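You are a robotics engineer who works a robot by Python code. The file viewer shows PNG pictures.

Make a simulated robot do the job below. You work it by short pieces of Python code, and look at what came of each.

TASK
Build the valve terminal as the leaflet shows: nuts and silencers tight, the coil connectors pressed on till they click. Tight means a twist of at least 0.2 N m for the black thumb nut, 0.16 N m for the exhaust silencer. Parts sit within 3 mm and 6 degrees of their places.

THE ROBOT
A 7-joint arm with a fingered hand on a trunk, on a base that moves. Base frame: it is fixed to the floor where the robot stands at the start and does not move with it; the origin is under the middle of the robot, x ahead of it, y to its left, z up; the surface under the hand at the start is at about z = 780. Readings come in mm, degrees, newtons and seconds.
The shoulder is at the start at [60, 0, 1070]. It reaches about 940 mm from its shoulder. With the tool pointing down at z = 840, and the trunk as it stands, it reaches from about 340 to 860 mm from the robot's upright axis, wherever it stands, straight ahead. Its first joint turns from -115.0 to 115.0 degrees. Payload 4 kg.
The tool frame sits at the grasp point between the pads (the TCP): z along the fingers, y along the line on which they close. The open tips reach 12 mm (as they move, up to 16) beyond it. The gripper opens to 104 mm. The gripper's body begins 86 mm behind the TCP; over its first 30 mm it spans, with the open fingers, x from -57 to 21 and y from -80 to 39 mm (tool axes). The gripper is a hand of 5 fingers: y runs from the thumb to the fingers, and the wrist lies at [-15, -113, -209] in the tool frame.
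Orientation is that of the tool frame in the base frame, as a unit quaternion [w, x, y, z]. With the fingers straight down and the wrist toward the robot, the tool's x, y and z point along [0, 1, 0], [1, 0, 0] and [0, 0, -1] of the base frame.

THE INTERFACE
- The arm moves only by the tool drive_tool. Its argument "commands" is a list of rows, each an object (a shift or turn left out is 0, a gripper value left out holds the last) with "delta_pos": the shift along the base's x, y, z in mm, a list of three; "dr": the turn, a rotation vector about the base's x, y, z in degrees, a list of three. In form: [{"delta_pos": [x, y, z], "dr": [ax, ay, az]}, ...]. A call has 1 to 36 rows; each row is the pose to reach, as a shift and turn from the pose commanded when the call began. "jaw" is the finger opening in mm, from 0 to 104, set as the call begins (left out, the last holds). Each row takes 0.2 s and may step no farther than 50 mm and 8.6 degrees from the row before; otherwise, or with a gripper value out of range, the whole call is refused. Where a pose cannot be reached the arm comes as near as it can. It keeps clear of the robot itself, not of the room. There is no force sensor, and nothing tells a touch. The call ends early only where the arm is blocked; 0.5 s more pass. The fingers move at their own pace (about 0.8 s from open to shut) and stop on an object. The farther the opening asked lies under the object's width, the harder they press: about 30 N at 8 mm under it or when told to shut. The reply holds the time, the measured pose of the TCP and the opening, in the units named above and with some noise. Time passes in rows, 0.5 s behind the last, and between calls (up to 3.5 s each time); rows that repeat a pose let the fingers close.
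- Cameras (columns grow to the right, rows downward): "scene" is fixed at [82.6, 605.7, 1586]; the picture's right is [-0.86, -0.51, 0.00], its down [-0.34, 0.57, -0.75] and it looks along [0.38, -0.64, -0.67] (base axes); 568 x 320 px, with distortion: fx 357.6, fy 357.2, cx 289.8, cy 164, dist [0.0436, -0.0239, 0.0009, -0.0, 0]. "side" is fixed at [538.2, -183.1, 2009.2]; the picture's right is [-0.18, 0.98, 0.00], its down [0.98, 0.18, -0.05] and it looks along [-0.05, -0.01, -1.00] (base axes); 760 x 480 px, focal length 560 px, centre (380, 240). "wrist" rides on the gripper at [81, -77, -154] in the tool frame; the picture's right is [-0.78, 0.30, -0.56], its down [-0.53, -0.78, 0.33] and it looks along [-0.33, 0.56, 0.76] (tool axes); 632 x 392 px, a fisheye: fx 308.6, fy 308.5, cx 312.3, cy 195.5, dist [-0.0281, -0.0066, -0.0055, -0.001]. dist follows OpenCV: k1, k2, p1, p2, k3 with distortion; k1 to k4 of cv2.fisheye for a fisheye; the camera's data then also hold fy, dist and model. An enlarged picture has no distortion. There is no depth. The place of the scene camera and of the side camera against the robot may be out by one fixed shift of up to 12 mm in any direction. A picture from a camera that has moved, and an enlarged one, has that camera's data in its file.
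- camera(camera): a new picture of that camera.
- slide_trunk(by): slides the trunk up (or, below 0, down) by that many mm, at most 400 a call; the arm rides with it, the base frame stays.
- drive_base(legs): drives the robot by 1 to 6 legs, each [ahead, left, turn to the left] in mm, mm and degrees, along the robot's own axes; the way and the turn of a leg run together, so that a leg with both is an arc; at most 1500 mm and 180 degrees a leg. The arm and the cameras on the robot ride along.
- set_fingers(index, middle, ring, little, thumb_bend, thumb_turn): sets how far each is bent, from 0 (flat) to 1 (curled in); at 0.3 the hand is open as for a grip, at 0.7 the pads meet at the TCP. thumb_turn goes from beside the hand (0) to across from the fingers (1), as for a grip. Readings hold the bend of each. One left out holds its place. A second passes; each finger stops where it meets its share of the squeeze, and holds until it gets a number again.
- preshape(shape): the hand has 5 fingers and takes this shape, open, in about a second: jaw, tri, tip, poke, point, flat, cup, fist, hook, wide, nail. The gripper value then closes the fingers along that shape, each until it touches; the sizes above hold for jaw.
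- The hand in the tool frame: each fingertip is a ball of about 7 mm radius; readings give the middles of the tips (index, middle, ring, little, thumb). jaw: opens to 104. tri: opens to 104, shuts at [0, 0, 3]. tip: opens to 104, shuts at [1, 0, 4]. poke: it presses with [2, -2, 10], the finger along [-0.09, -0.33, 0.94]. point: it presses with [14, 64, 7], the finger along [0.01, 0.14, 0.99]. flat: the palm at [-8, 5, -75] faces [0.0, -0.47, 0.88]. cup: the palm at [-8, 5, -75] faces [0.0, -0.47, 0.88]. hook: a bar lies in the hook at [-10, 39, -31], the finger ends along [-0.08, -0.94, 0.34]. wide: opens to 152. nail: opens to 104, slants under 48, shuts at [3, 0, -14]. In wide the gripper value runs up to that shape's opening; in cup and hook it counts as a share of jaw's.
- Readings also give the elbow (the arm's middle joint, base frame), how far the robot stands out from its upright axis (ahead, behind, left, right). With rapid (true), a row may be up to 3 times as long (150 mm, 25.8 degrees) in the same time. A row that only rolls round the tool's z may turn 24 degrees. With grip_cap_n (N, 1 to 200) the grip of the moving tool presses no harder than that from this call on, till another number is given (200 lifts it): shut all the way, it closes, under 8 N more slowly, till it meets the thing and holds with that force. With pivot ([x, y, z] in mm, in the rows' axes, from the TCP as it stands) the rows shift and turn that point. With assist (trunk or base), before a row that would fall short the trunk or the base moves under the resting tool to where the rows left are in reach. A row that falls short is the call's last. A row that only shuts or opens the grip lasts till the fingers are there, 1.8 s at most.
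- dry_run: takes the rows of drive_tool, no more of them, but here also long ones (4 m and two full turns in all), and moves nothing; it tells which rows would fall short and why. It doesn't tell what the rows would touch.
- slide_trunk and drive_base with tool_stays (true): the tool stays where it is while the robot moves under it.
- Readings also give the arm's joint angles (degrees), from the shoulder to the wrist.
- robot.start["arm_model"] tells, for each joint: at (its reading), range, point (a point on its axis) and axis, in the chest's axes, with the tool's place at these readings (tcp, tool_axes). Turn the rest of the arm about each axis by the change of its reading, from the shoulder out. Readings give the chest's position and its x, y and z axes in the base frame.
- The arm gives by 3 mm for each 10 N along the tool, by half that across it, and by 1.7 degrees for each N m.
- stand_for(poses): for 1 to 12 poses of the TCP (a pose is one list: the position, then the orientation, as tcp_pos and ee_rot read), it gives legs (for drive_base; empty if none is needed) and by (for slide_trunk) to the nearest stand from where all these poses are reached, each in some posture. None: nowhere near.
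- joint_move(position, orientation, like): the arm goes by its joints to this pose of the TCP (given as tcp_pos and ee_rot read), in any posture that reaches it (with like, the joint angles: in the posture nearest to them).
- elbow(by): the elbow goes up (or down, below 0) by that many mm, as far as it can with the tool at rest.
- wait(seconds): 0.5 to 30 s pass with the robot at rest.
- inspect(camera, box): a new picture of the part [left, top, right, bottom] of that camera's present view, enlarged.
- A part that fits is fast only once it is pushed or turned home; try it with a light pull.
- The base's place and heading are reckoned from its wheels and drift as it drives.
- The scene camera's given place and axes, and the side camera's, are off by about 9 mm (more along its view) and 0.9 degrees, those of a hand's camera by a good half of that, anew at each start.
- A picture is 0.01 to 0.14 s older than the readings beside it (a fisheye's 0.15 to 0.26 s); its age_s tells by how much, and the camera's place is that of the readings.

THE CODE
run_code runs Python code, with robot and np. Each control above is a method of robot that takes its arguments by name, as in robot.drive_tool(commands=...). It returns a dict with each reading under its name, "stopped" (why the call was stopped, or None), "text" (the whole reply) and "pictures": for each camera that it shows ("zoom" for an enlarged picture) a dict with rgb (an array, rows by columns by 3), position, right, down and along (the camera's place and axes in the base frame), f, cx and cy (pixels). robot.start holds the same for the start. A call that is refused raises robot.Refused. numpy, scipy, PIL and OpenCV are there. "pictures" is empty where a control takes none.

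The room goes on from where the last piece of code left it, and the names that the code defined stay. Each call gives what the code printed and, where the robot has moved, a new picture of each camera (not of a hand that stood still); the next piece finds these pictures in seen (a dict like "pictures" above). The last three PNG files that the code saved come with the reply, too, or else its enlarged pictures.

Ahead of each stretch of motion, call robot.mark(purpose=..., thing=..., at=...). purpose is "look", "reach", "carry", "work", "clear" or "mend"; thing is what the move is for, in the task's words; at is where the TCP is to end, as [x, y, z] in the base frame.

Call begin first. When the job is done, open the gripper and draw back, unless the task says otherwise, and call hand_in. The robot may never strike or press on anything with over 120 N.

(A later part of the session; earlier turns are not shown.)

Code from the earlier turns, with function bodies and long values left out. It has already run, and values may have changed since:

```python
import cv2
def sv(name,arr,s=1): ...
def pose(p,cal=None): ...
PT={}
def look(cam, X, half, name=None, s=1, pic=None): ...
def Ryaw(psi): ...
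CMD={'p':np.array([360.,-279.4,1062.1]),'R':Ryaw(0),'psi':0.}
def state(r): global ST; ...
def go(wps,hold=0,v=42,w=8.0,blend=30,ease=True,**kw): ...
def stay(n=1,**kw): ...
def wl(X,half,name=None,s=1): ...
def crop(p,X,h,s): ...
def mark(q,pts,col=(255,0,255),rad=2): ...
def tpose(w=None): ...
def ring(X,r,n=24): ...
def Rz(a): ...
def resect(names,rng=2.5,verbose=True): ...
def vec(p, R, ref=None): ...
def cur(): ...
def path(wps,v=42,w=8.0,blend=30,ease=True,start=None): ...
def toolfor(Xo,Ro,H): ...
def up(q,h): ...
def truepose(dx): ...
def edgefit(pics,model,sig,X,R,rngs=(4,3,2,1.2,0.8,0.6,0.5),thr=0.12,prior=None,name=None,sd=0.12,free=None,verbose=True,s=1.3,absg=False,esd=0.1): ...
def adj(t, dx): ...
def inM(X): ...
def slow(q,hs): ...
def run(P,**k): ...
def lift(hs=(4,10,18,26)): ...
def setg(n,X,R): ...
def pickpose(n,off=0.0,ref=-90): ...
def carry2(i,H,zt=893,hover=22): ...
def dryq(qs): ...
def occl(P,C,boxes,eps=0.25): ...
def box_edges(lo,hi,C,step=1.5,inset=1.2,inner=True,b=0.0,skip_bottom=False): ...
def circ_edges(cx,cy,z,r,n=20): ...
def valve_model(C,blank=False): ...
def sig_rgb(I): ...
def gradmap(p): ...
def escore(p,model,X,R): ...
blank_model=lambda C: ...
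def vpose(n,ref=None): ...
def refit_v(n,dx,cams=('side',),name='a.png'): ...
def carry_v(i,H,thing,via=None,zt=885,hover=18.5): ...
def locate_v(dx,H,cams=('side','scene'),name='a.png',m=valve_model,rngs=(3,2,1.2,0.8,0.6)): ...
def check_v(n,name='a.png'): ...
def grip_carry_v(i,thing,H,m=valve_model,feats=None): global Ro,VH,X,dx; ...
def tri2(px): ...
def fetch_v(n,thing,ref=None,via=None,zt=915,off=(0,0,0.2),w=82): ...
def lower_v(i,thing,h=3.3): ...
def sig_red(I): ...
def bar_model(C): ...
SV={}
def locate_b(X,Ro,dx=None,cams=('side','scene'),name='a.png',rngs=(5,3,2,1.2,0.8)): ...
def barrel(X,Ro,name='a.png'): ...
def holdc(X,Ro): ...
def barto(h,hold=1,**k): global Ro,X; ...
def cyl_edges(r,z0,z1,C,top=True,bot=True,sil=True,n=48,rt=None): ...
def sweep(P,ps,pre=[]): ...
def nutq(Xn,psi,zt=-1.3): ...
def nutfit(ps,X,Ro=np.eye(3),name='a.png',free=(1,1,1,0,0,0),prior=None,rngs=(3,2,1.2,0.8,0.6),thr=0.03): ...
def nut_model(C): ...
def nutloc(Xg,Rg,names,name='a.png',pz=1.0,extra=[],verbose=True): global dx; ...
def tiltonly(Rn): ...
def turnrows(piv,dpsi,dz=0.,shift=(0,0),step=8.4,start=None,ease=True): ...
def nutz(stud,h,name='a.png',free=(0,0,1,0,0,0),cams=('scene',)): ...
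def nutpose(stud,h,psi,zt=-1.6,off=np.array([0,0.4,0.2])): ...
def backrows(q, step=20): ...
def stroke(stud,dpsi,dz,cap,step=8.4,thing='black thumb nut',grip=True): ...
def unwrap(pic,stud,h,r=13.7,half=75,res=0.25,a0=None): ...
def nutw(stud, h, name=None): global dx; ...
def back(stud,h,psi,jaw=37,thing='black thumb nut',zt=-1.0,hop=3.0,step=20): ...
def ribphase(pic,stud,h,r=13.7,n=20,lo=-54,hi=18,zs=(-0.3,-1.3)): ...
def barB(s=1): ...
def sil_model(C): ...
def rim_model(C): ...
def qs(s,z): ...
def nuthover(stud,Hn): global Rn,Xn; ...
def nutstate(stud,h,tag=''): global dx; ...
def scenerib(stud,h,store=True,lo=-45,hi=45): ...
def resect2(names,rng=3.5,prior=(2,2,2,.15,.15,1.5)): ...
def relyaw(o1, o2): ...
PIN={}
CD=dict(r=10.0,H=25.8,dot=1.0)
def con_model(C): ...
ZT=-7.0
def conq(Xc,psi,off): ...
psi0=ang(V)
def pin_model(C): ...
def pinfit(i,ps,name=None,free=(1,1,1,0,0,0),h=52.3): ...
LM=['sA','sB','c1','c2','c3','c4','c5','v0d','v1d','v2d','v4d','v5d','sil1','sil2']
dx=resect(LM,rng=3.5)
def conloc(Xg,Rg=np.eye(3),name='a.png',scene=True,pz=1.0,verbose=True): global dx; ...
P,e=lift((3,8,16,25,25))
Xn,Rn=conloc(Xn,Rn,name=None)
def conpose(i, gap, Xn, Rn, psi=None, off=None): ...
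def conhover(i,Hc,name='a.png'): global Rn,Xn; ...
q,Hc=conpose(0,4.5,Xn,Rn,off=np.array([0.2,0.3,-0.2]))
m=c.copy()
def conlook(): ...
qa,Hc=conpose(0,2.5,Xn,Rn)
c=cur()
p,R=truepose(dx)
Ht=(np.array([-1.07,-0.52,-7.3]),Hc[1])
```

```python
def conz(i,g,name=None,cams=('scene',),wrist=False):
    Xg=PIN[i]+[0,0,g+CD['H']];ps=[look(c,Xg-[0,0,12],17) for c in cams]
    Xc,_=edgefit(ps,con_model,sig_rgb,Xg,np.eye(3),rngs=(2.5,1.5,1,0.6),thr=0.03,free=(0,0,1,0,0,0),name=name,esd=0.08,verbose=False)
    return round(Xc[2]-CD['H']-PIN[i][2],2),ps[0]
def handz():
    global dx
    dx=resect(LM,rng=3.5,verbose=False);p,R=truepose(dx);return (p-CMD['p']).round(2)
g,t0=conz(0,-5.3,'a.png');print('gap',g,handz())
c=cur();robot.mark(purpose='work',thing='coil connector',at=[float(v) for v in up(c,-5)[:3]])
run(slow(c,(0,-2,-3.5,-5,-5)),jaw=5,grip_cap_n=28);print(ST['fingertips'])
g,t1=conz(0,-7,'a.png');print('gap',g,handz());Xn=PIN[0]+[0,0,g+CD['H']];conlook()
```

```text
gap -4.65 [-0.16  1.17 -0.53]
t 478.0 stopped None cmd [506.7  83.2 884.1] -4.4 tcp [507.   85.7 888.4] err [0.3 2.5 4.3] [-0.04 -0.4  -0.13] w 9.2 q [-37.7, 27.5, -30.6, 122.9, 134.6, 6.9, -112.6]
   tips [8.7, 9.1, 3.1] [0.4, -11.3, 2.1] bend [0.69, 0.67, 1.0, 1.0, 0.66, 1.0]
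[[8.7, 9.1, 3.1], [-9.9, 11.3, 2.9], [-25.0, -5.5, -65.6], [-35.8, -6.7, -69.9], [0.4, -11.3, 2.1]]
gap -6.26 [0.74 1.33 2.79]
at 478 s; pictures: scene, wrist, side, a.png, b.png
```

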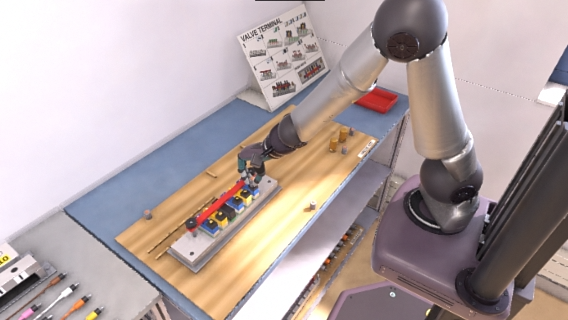

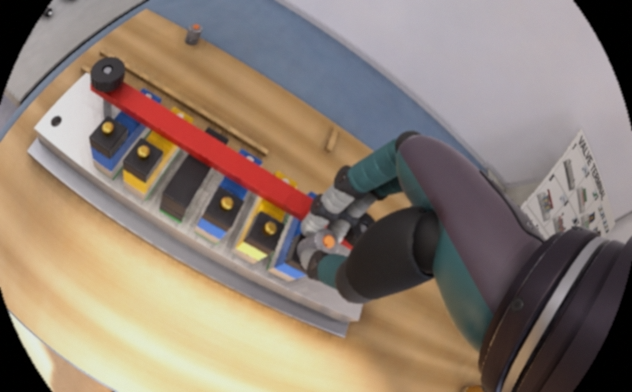

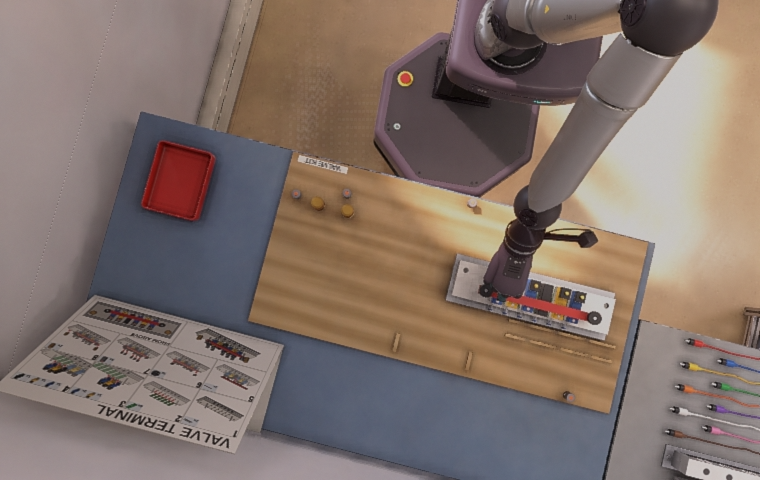

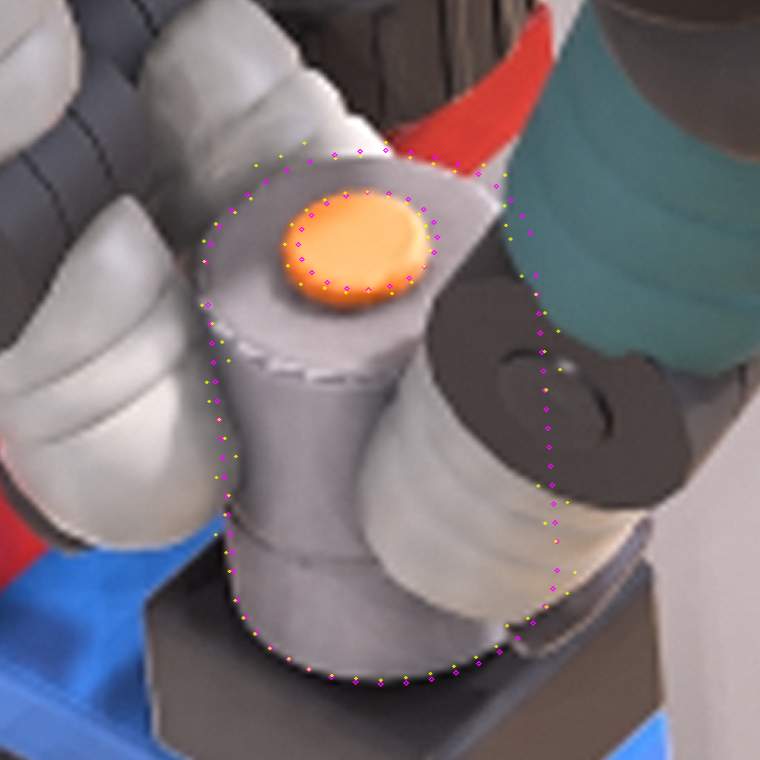

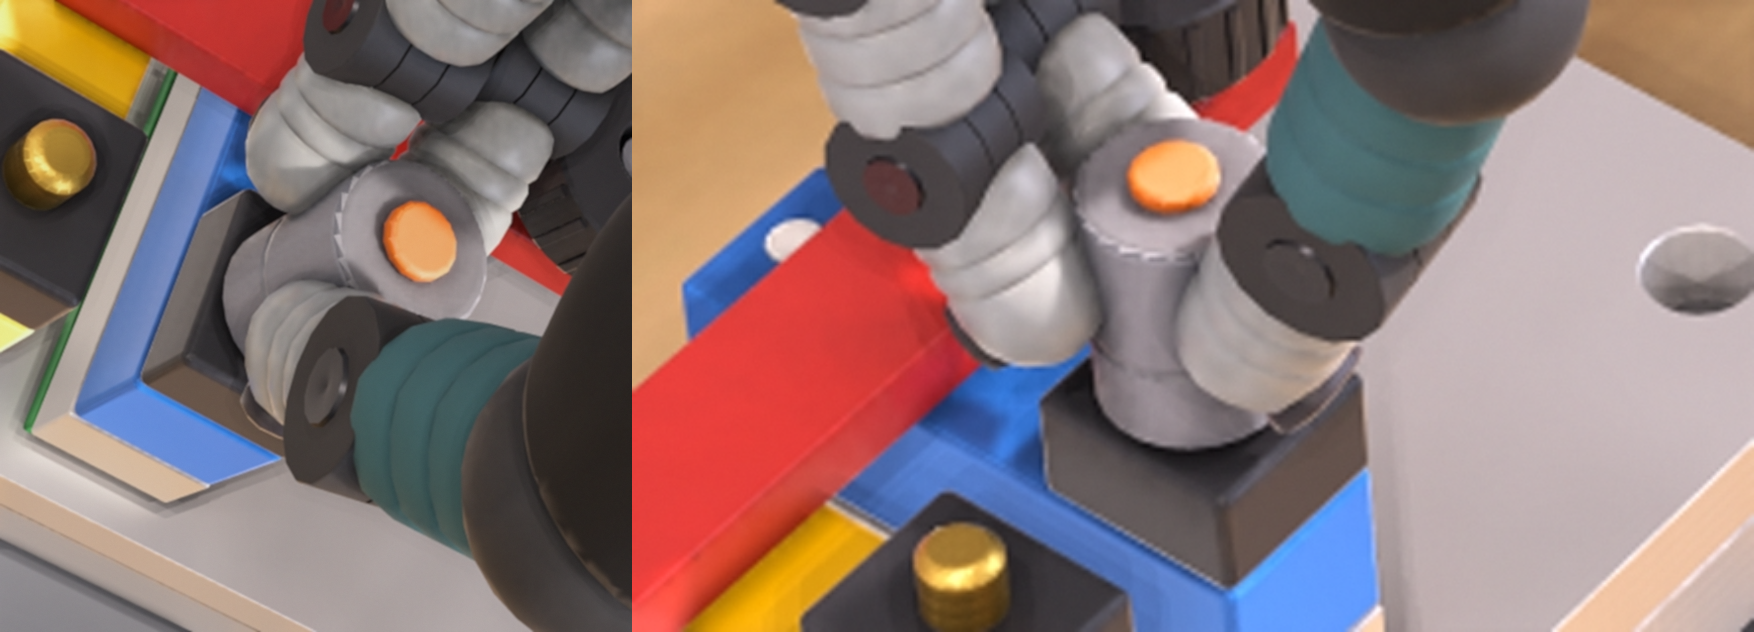

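```python
c=cur();c[:2]+=[-0.4,-0.5];robot.mark(purpose='work',thing='coil connector',at=[float(v) for v in up(c,-4)[:3]])
run(slow(c,(-1.5,-3,-4,-4)));print(ST['fingertips'])
g,t2=conz(0,-7.5,'a.png');print('gap',g,handz());Xn=PIN[0]+[0,0,g+CD['H']];conlook()
```

```text
t 479.5 stopped None cmd [506.3  82.7 880.1] -4.4 tcp [507.6  84.6 886.7] err [1.3 1.9 6.6] [ 0.03 -0.49  0.03] w 10.1 q [-38.4, 28.1, -31.5, 123.0, 134.9, 7.7, -112.7]
   tips [8.6, 8.3, 2.9] [0.4, -11.3, 2.1] bend [0.7, 0.68, 1.0, 1.0, 0.66, 1.0]
[[8.6, 8.3, 2.9], [-9.9, 11.3, 2.9], [-25.0, -5.5, -65.6], [-35.8, -6.7, -69.9], [0.4, -11.3, 2.1]]
gap -7.0 [0.98 1.34 5.18]
at 479 s; pictures: scene, wrist, side, a.png, b.png
```

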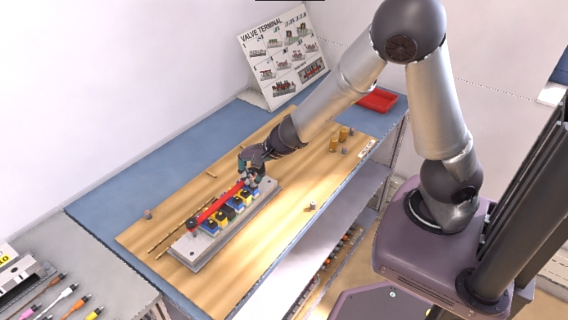

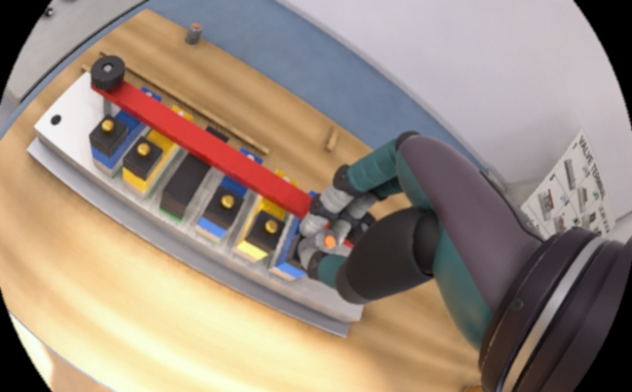

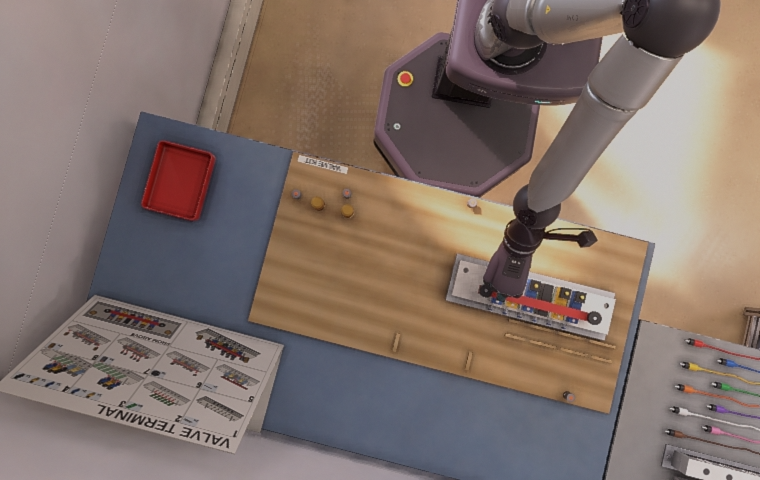

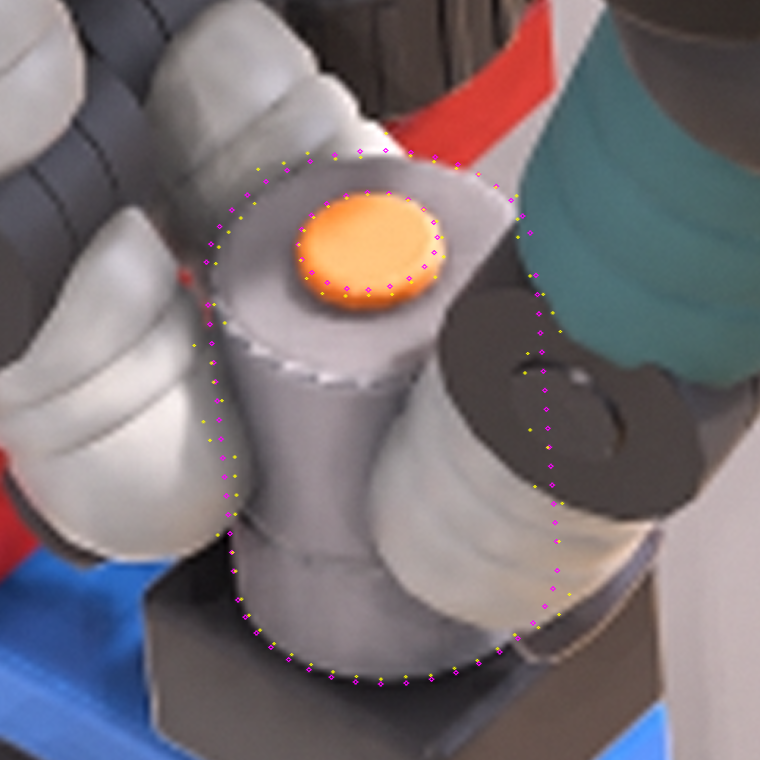

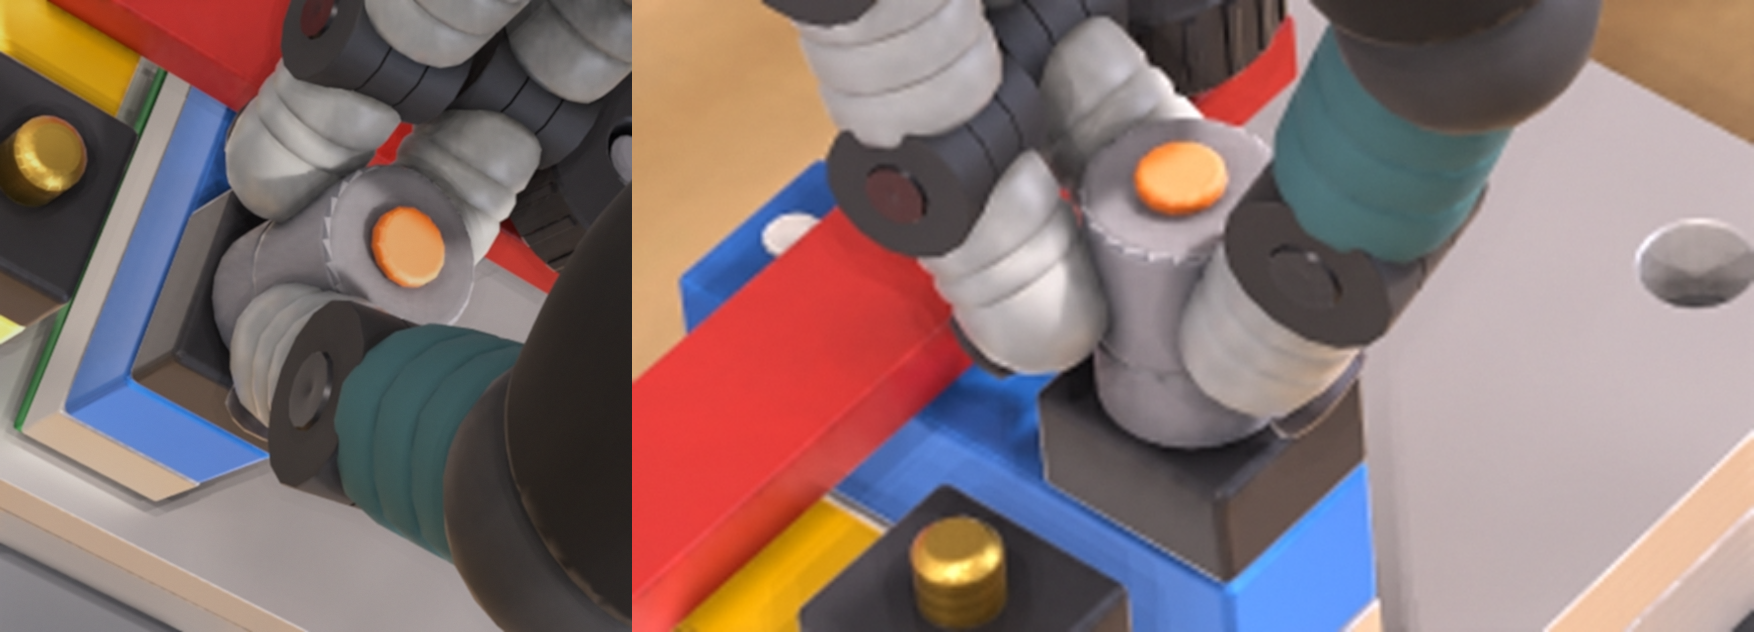

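```python
c=cur();c[:2]+=[-0.2,-0.2];robot.mark(purpose='work',thing='coil connector',at=[float(v) for v in up(c,-3)[:3]])
run(slow(c,(-1.5,-3,-3)));print(ST['fingertips'])
g,t3=conz(0,-7.5,'a.png');print('gap',g,handz());Xn=PIN[0]+[0,0,g+CD['H']];conlook()
```

```text
t 480.2 stopped None cmd [506.1  82.5 877.1] -4.4 tcp [507.7  84.6 886.2] err [1.6 2.1 9.1] [ 0.11 -0.57  0.03] w 9.4 q [-38.6, 28.4, -31.8, 123.0, 135.0, 8.1, -112.7]
   tips [8.6, 8.3, 2.9] [0.4, -11.3, 2.1] bend [0.7, 0.68, 1.0, 1.0, 0.66, 1.0]
[[8.6, 8.3, 2.9], [-9.9, 11.3, 2.9], [-25.0, -5.5, -65.6], [-35.8, -6.7, -69.9], [0.4, -11.3, 2.1]]
gap -6.95 [0.94 1.64 7.11]
at 480 s; pictures: scene, wrist, side, a.png, b.png
```

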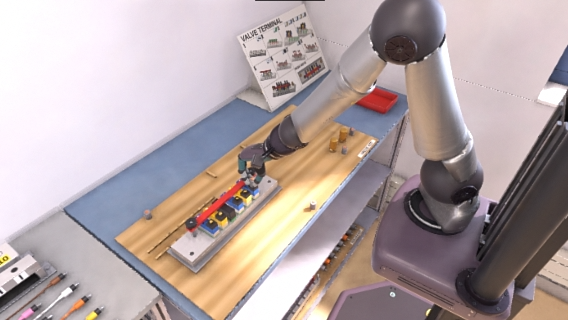

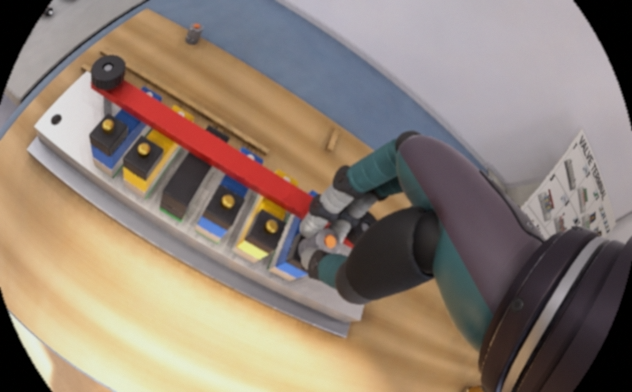

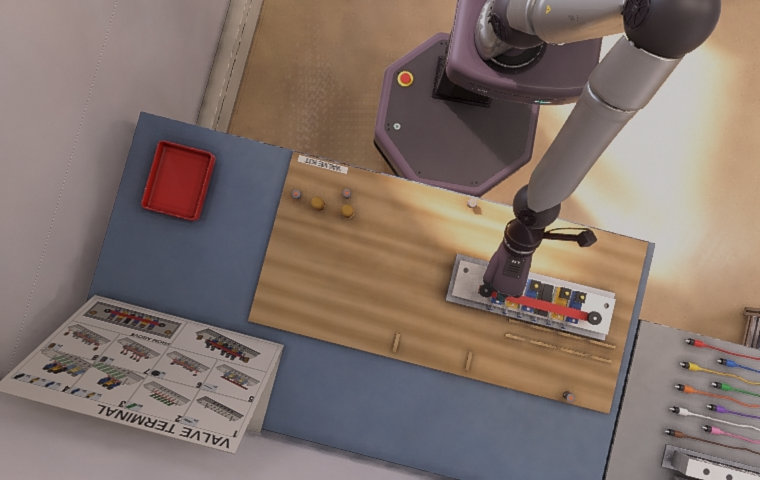

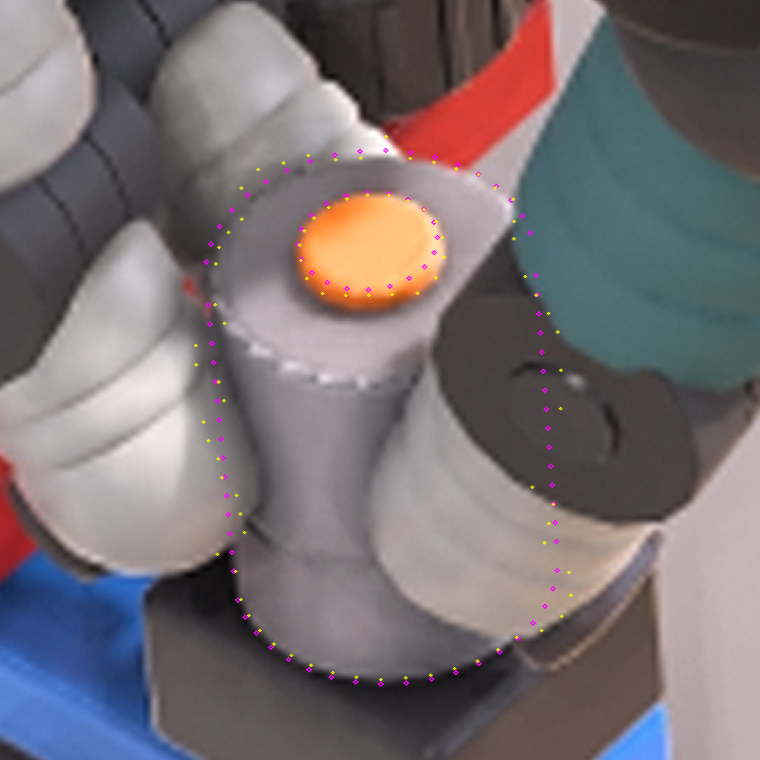

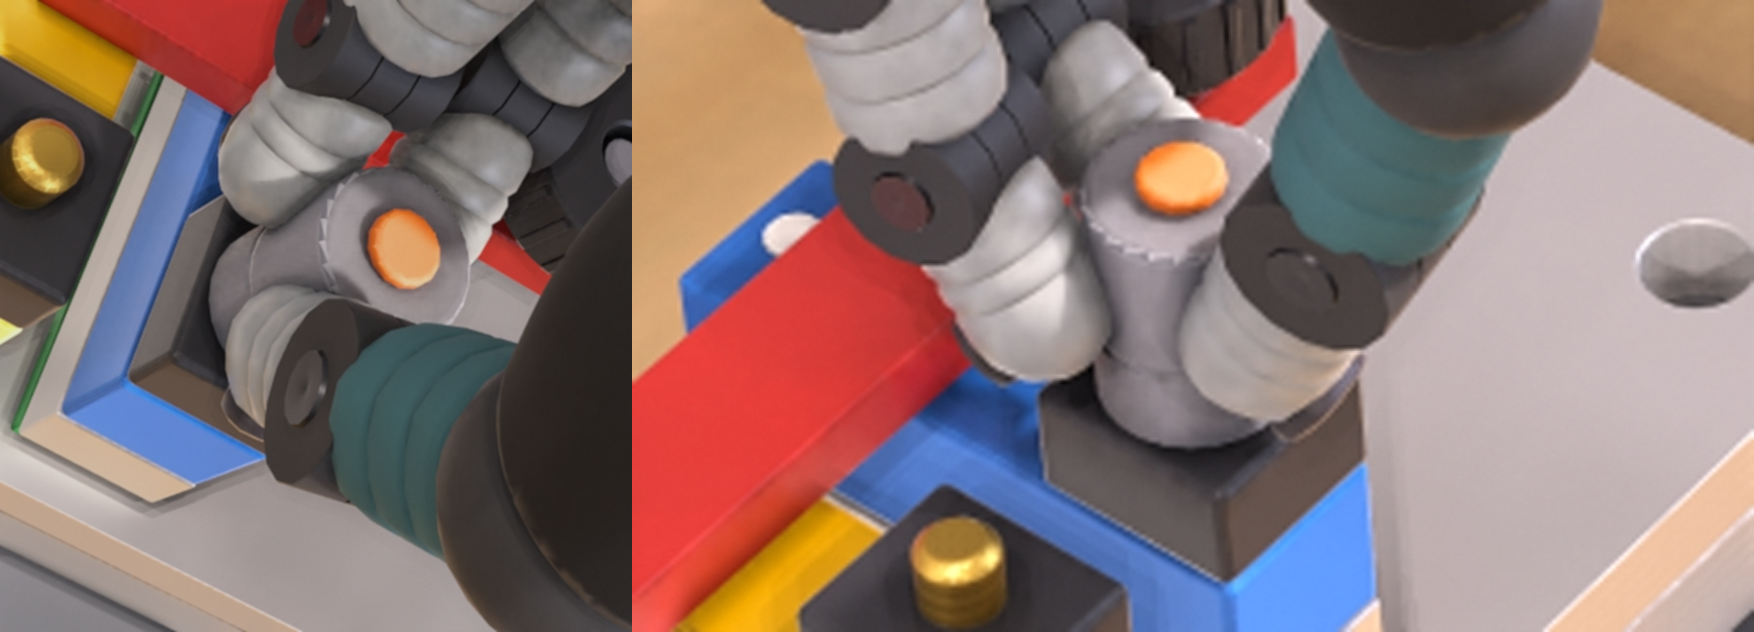

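```python
c=cur();c[:2]+=[0.6,0.6];robot.mark(purpose='work',thing='coil connector (light pull)',at=[float(v) for v in up(c,10.5)[:3]])
run(slow(c,(3,6,8.5,10.5,10.5)));print(ST['fingertips'])
g,t4=conz(0,-7,'a.png');print('gap',g,handz());Xn=PIN[0]+[0,0,g+CD['H']];conlook()
```

```text
t 481.9 stopped None cmd [506.7  83.1 887.6] -4.4 tcp [507.1  85.4 888.5] err [0.4 2.3 0.9] [-0.11 -0.15 -0.13] w 9.4 q [-37.8, 27.4, -30.6, 123.0, 134.0, 6.7, -112.1]
   tips [7.5, 9.0, 4.1] [0.4, -11.3, 2.1] bend [0.69, 0.67, 1.0, 1.0, 0.66, 1.0]
[[7.5, 9.0, 4.1], [-8.1, 12.2, 3.1], [-25.0, -5.5, -65.6], [-35.8, -6.7, -69.9], [0.4, -11.3, 2.1]]
gap -6.76 [ 0.36  0.82 -1.23]
at 482 s; pictures: scene, wrist, side, a.png, b.png
```

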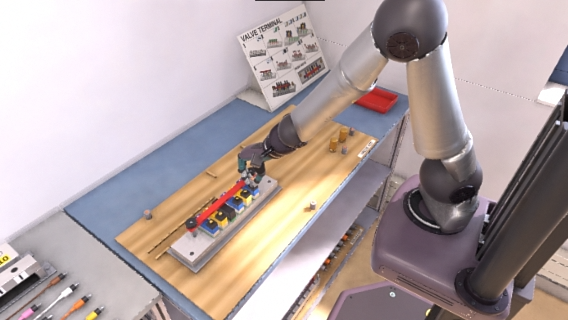

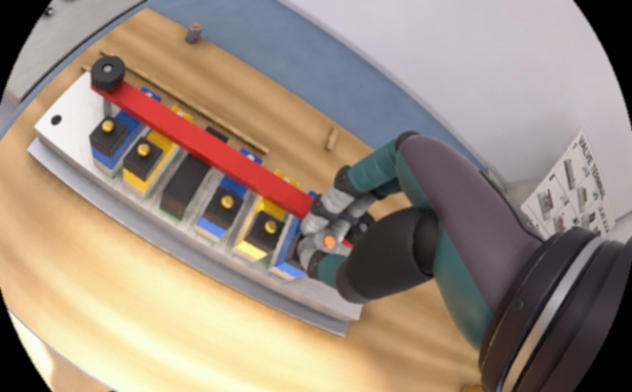

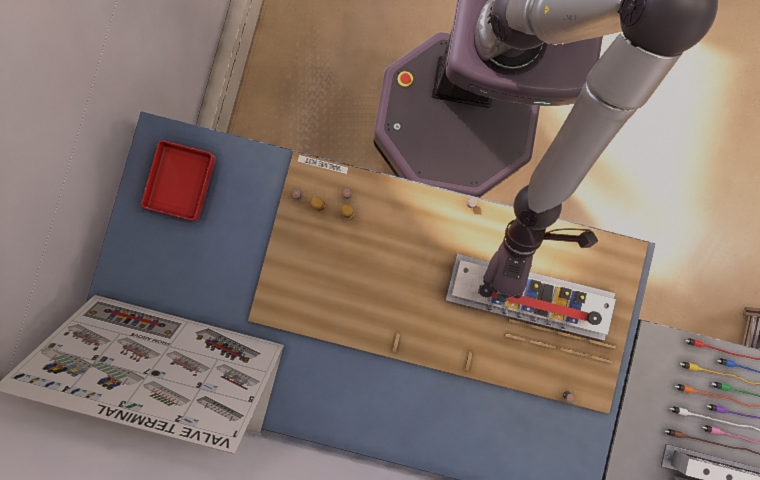

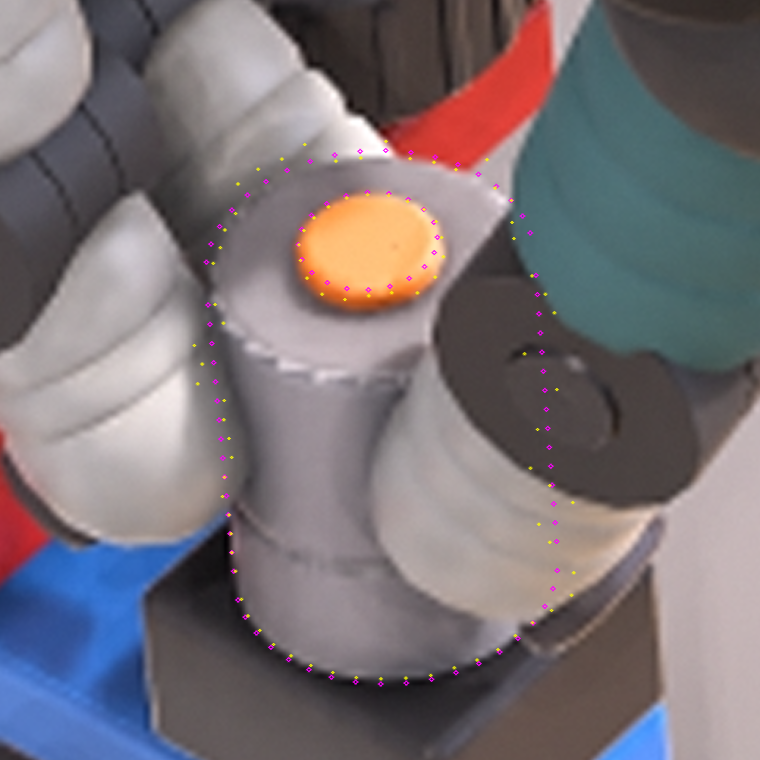

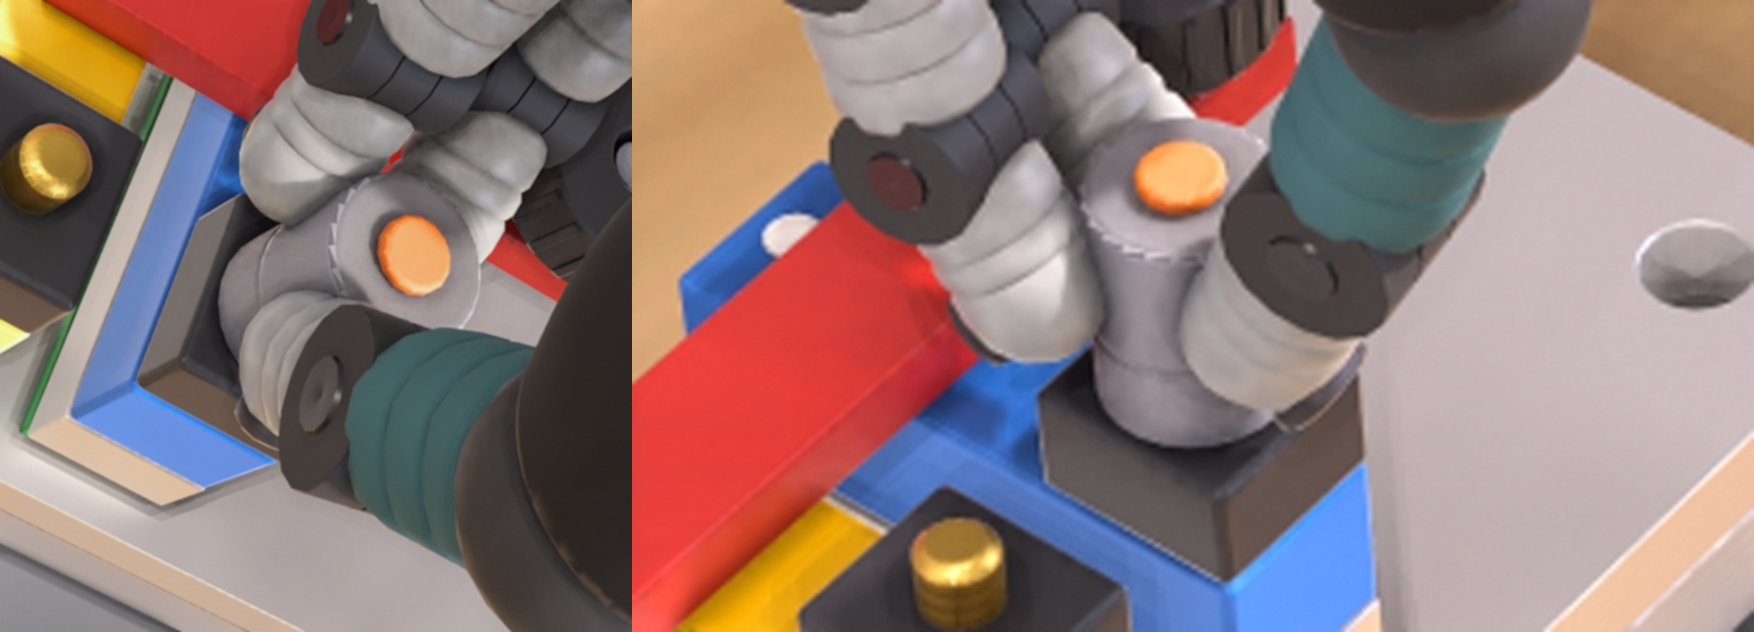

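```python
c=cur();robot.mark(purpose='work',thing='coil connector (light pull)',at=[float(v) for v in up(c,1.4)[:3]])
run(slow(c,(1.4,1.4)));print(ST['fingertips'])
g,t4=conz(0,-7,None);print('gap',g,handz());Xn=PIN[0]+[0,0,g+CD['H']];conlook()
```

```text
t 482.5 stopped None cmd [506.7  83.1 889. ] -4.4 tcp [507.2  85.2 888.7] err [ 0.5  2.1 -0.3] [-0.03 -0.08 -0.04] w 8.5 q [-37.4, 27.2, -30.3, 122.9, 133.6, 6.5, -112.0]
   tips [8.0, 8.9, 3.4] [0.4, -11.3, 2.1] bend [0.69, 0.67, 1.0, 1.0, 0.66, 1.0]
[[8.0, 8.9, 3.4], [-9.4, 12.7, 2.6], [-25.0, -5.5, -65.6], [-35.8, -6.7, -69.9], [0.4, -11.3, 2.1]]
gap -6.54 [ 0.39  0.89 -2.47]
at 482 s; pictures: scene, wrist, side, b.png
```

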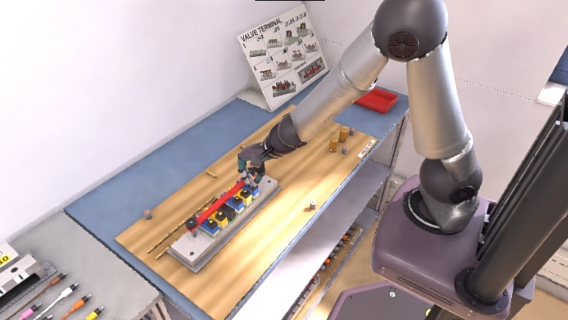

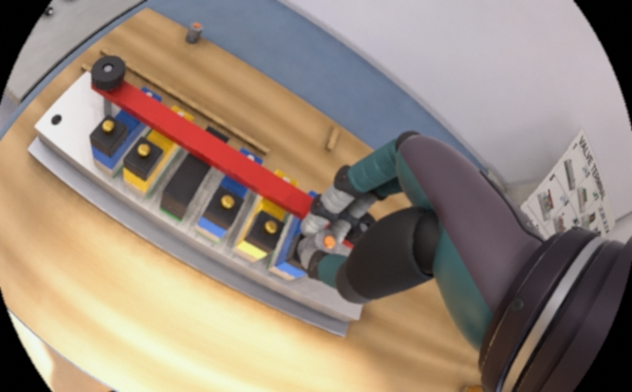

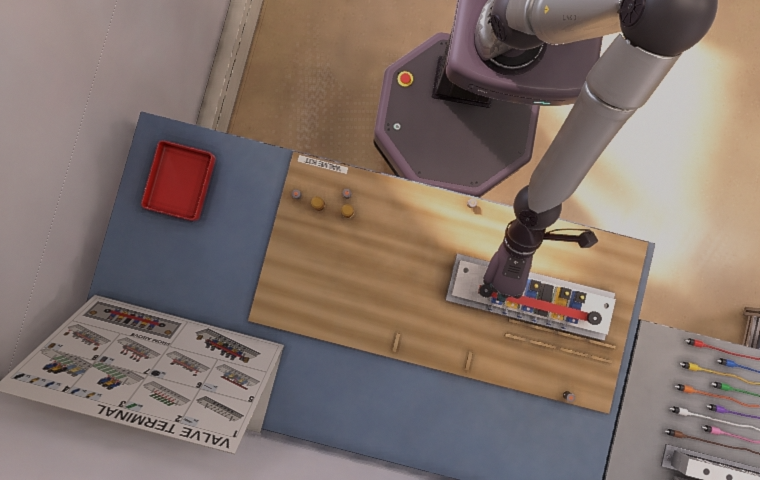

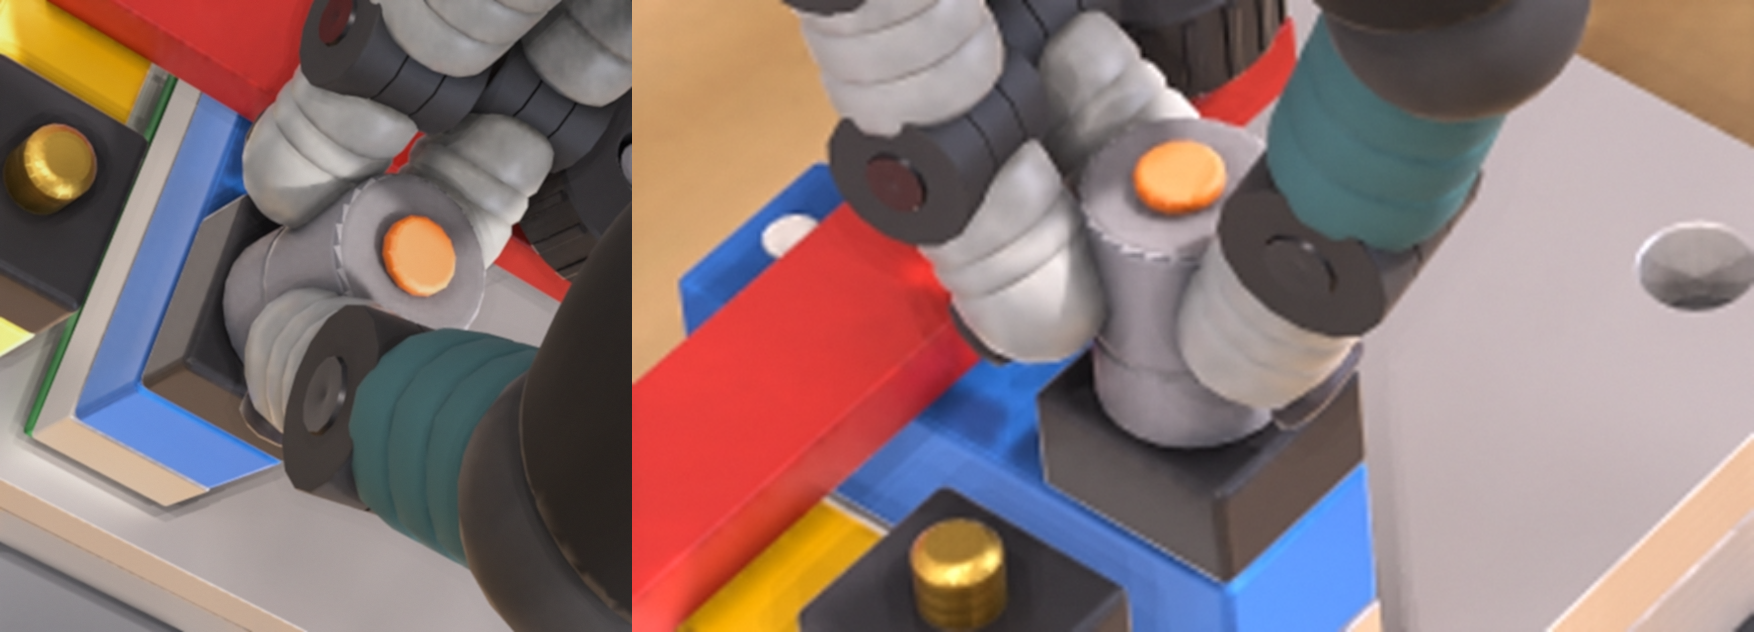

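```python
CZ={0:g}
off0=np.array([0.,0.4,-0.3]);c=cur()
for n,ps_ in(('c3',(-4.4,-30,20)),('c2',(-95,-75)),('c1',(-4.4,)),('c5',(-4.4,15))):
    for s in ps_:
        q=conq(PT[n],s,off0);print(n,s,end=' ');dryq([up(c,30),up(q,80),q])
```

```text
c3 -4.4 every row is in reach

c3 -30 every row is in reach

c3 20 every row is in reach

c2 -95 every row is in reach

c2 -75 every row is in reach

c1 -4.4 every row is in reach

c5 -4.4 every row is in reach

c5 15 every row is in reach
at 482 s; pictures: scene, wrist, side
```

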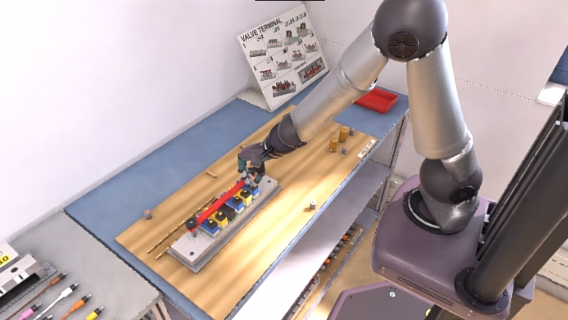

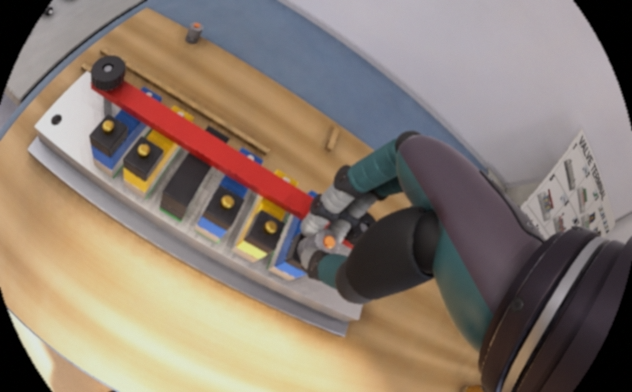

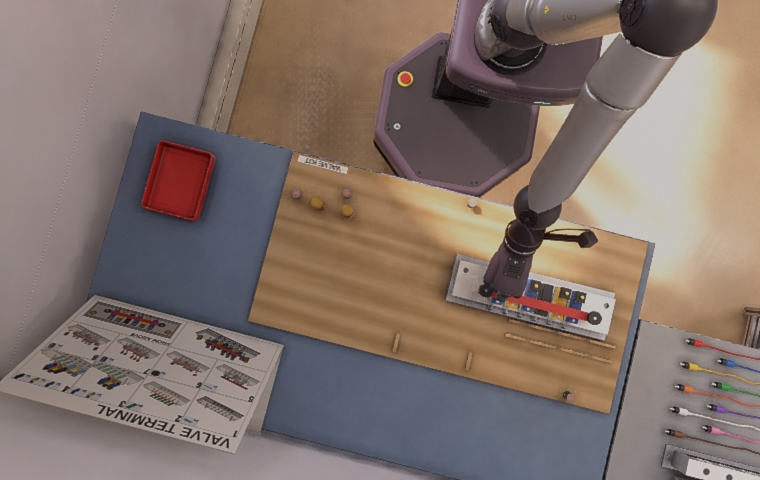

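```python
def conq(Xc,psi,off): R=Ryaw(psi);return np.array([*(Xc-R@[0,0.7,ZT]-off),psi,0,0])
def tocon(n,psi,hi=55):
    c=cur();q=conq(PT[n],psi,off0)
    robot.mark(purpose='clear',thing='coil connector',at=[float(v) for v in up(c,16)[:3]])
    P=slow(c,(0,5,16));e=up(c,16)
    robot.mark(purpose='reach',thing='coil connector',at=[float(v) for v in q[:3]])
    m=up(c,42);m[:2]+=(q-c)[:2]*0.03
    m2=up(q,hi);m1=(m*0.45+m2*0.55);m1[2]=max(m[2]-8,m2[2])
    P+=path([m,m1,m2,q],start=e,blend=30);run(P+[P[-1]],jaw=32,grip_cap_n=20)
    global dx
    dx=resect(LM,rng=3.5);p,R=truepose(dx);t=(PT[n]-p)@R;print('true-cmd',(p-CMD['p']).round(2),'top in tool',t.round(2),'elbow',ST['elbow'])
    wl(PT[n]-[0,0,8],40,'b.png');return t
t=tocon('c3',psi0)
g,_=conz(0,-7,'a.png');print(g)
```

```text
t 486.4 stopped None cmd [356.7   2.7 805.2] -4.4 tcp [358.    4.  806.7] err [1.3 1.3 1.5] [0.17 0.16 0.03] w 34.2 q [-48.6, 48.0, -49.7, 148.4, 152.4, 45.5, -127.4]
   tips [8.9, 23.1, 4.0] [0.3, -24.3, 1.9] bend [0.58, 0.58, 0.95, 0.96, 0.56, 1.0]
resect ['sA', 'c3'] true-reported [-2.2   0.64 -0.26 -0.01  0.04  0.31] rms 0.008
true-cmd [ 0.89 -0.02  0.65] top in tool [ 0.36 -0.23 -6.05] elbow [231.9, 196.1, 1306.1]
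-6.99
at 486 s; pictures: scene, wrist, side, b.png, a.png
```

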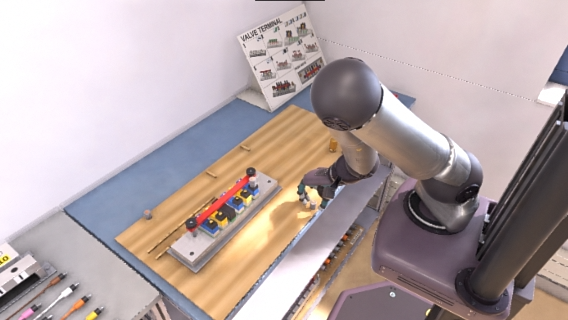

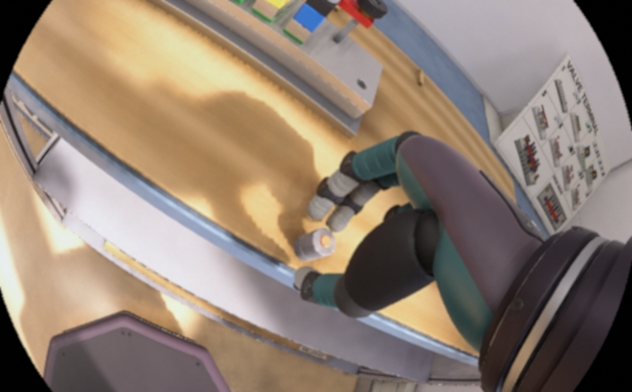

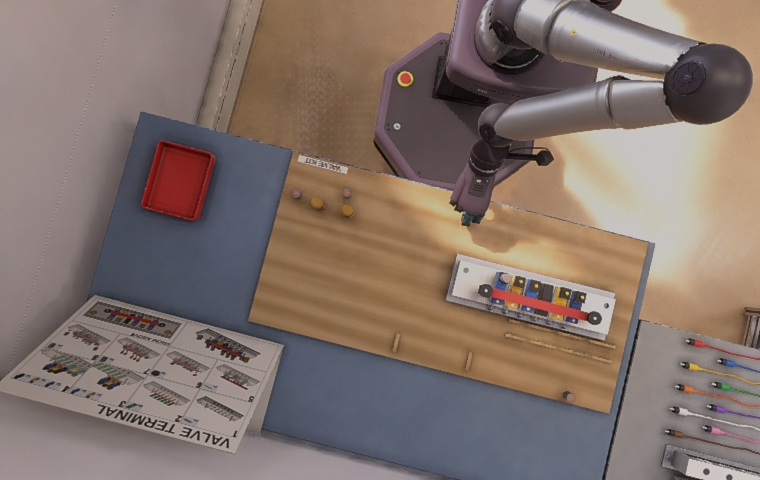

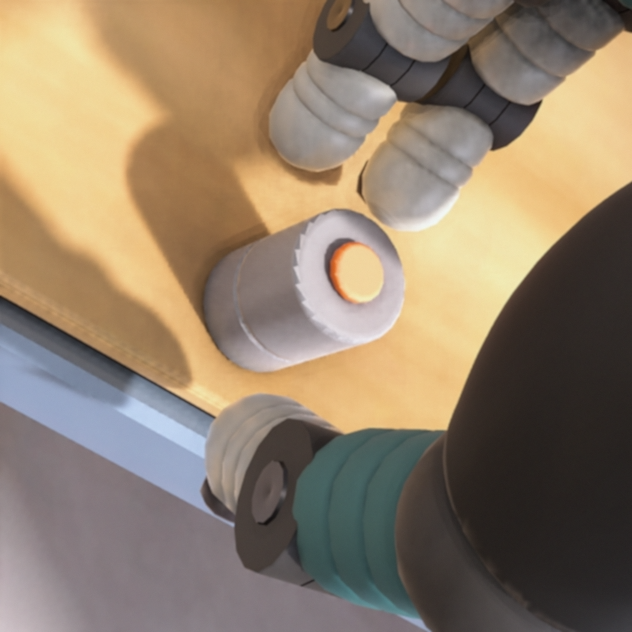

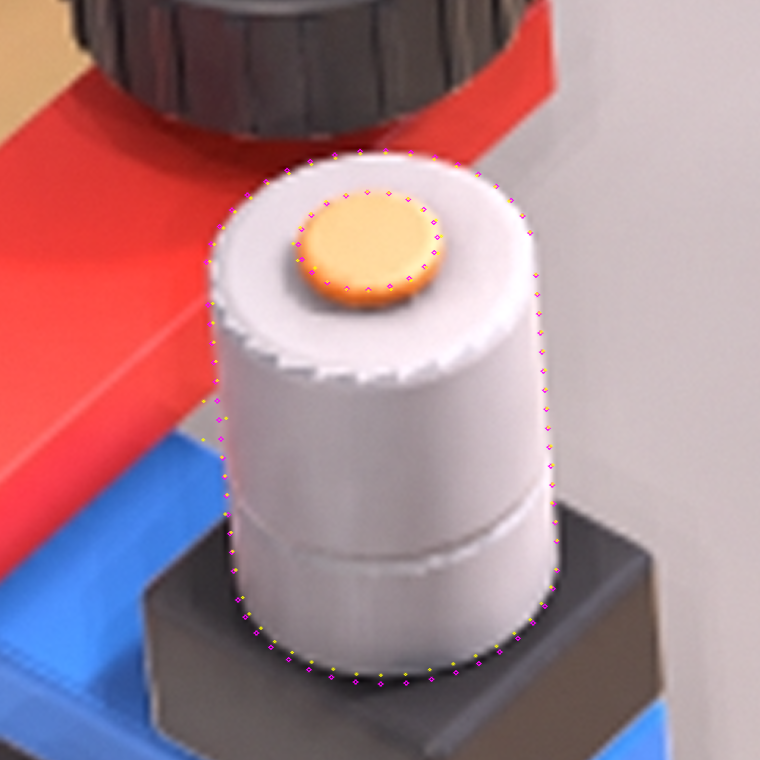

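```python
def coil_model(C):
    P,T,N=box_edges([-CB[0],-CB[1],-11],[CB[0],CB[1],0],C,step=1.0,inset=1.8,skip_bottom=True);return np.array(P),np.array(T),np.array(N)
for CB in((10,10),(10,9.5),(11,9.5),(11,10)):
    Xg=PIN[1]-[0,0,8];ps=[look('scene',Xg,17),look('side',Xg,17)]
    Xk,Rk=edgefit(ps,coil_model,sig_rgb,Xg,SV[1][1],rngs=(1.5,1,0.7),thr=0.02,free=(1,1,1,0,0,1),name='a.png',esd=0.1);print(CB,inM(Xk).round(2))
ims=[]
for Xc in(PT['c1'],PIN[0]+[0,0,-7+CD['H']]):
    p=look('scene',Xc-[0,0,12],16);hh=17*p['f']/np.linalg.norm(Xc-pose(p)[0]);q=crop(p,Xc-[0,0,14],hh,400/hh)
    q['rgb']=np.clip((q['rgb']/255.)**0.6*255,0,255).astype(np.uint8)
    ims.append(cv2.resize(mark(q,np.vstack([ring(Xc-[0,0,z],9,40) for z in(1.7,17.2,25.7)]),rad=1),(800,800)))
sv('b.png',np.hstack(ims))
```

```text
fit [('scene', 92, 92, 0.081), ('side', 92, 92, 0.098)] e [0.1 0.4] sd [0.04 0.05 0.11 0.29]
(10, 10) [-47.25 -23.24  45.6 ]
fit [('scene', 90, 90, 0.15), ('side', 83, 90, 0.066)] e [0.18 0.44] sd [0.04 0.05 0.12 0.28]
(10, 9.5) [-47.71 -22.34  45.49]
fit [('scene', 94, 94, 0.121), ('side', 94, 94, 0.136)] e [-0.07 -0.01] sd [0.04 0.06 0.11 0.31]
(11, 9.5) [-48.09 -22.74  45.35]
fit [('scene', 96, 96, 0.16), ('side', 85, 96, 0.055)] e [ 0.01 -0.06] sd [0.04 0.04 0.09 0.31]
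(11, 10) [-47.65 -22.78  45.14]
at 486 s; pictures: a.png, b.png
```

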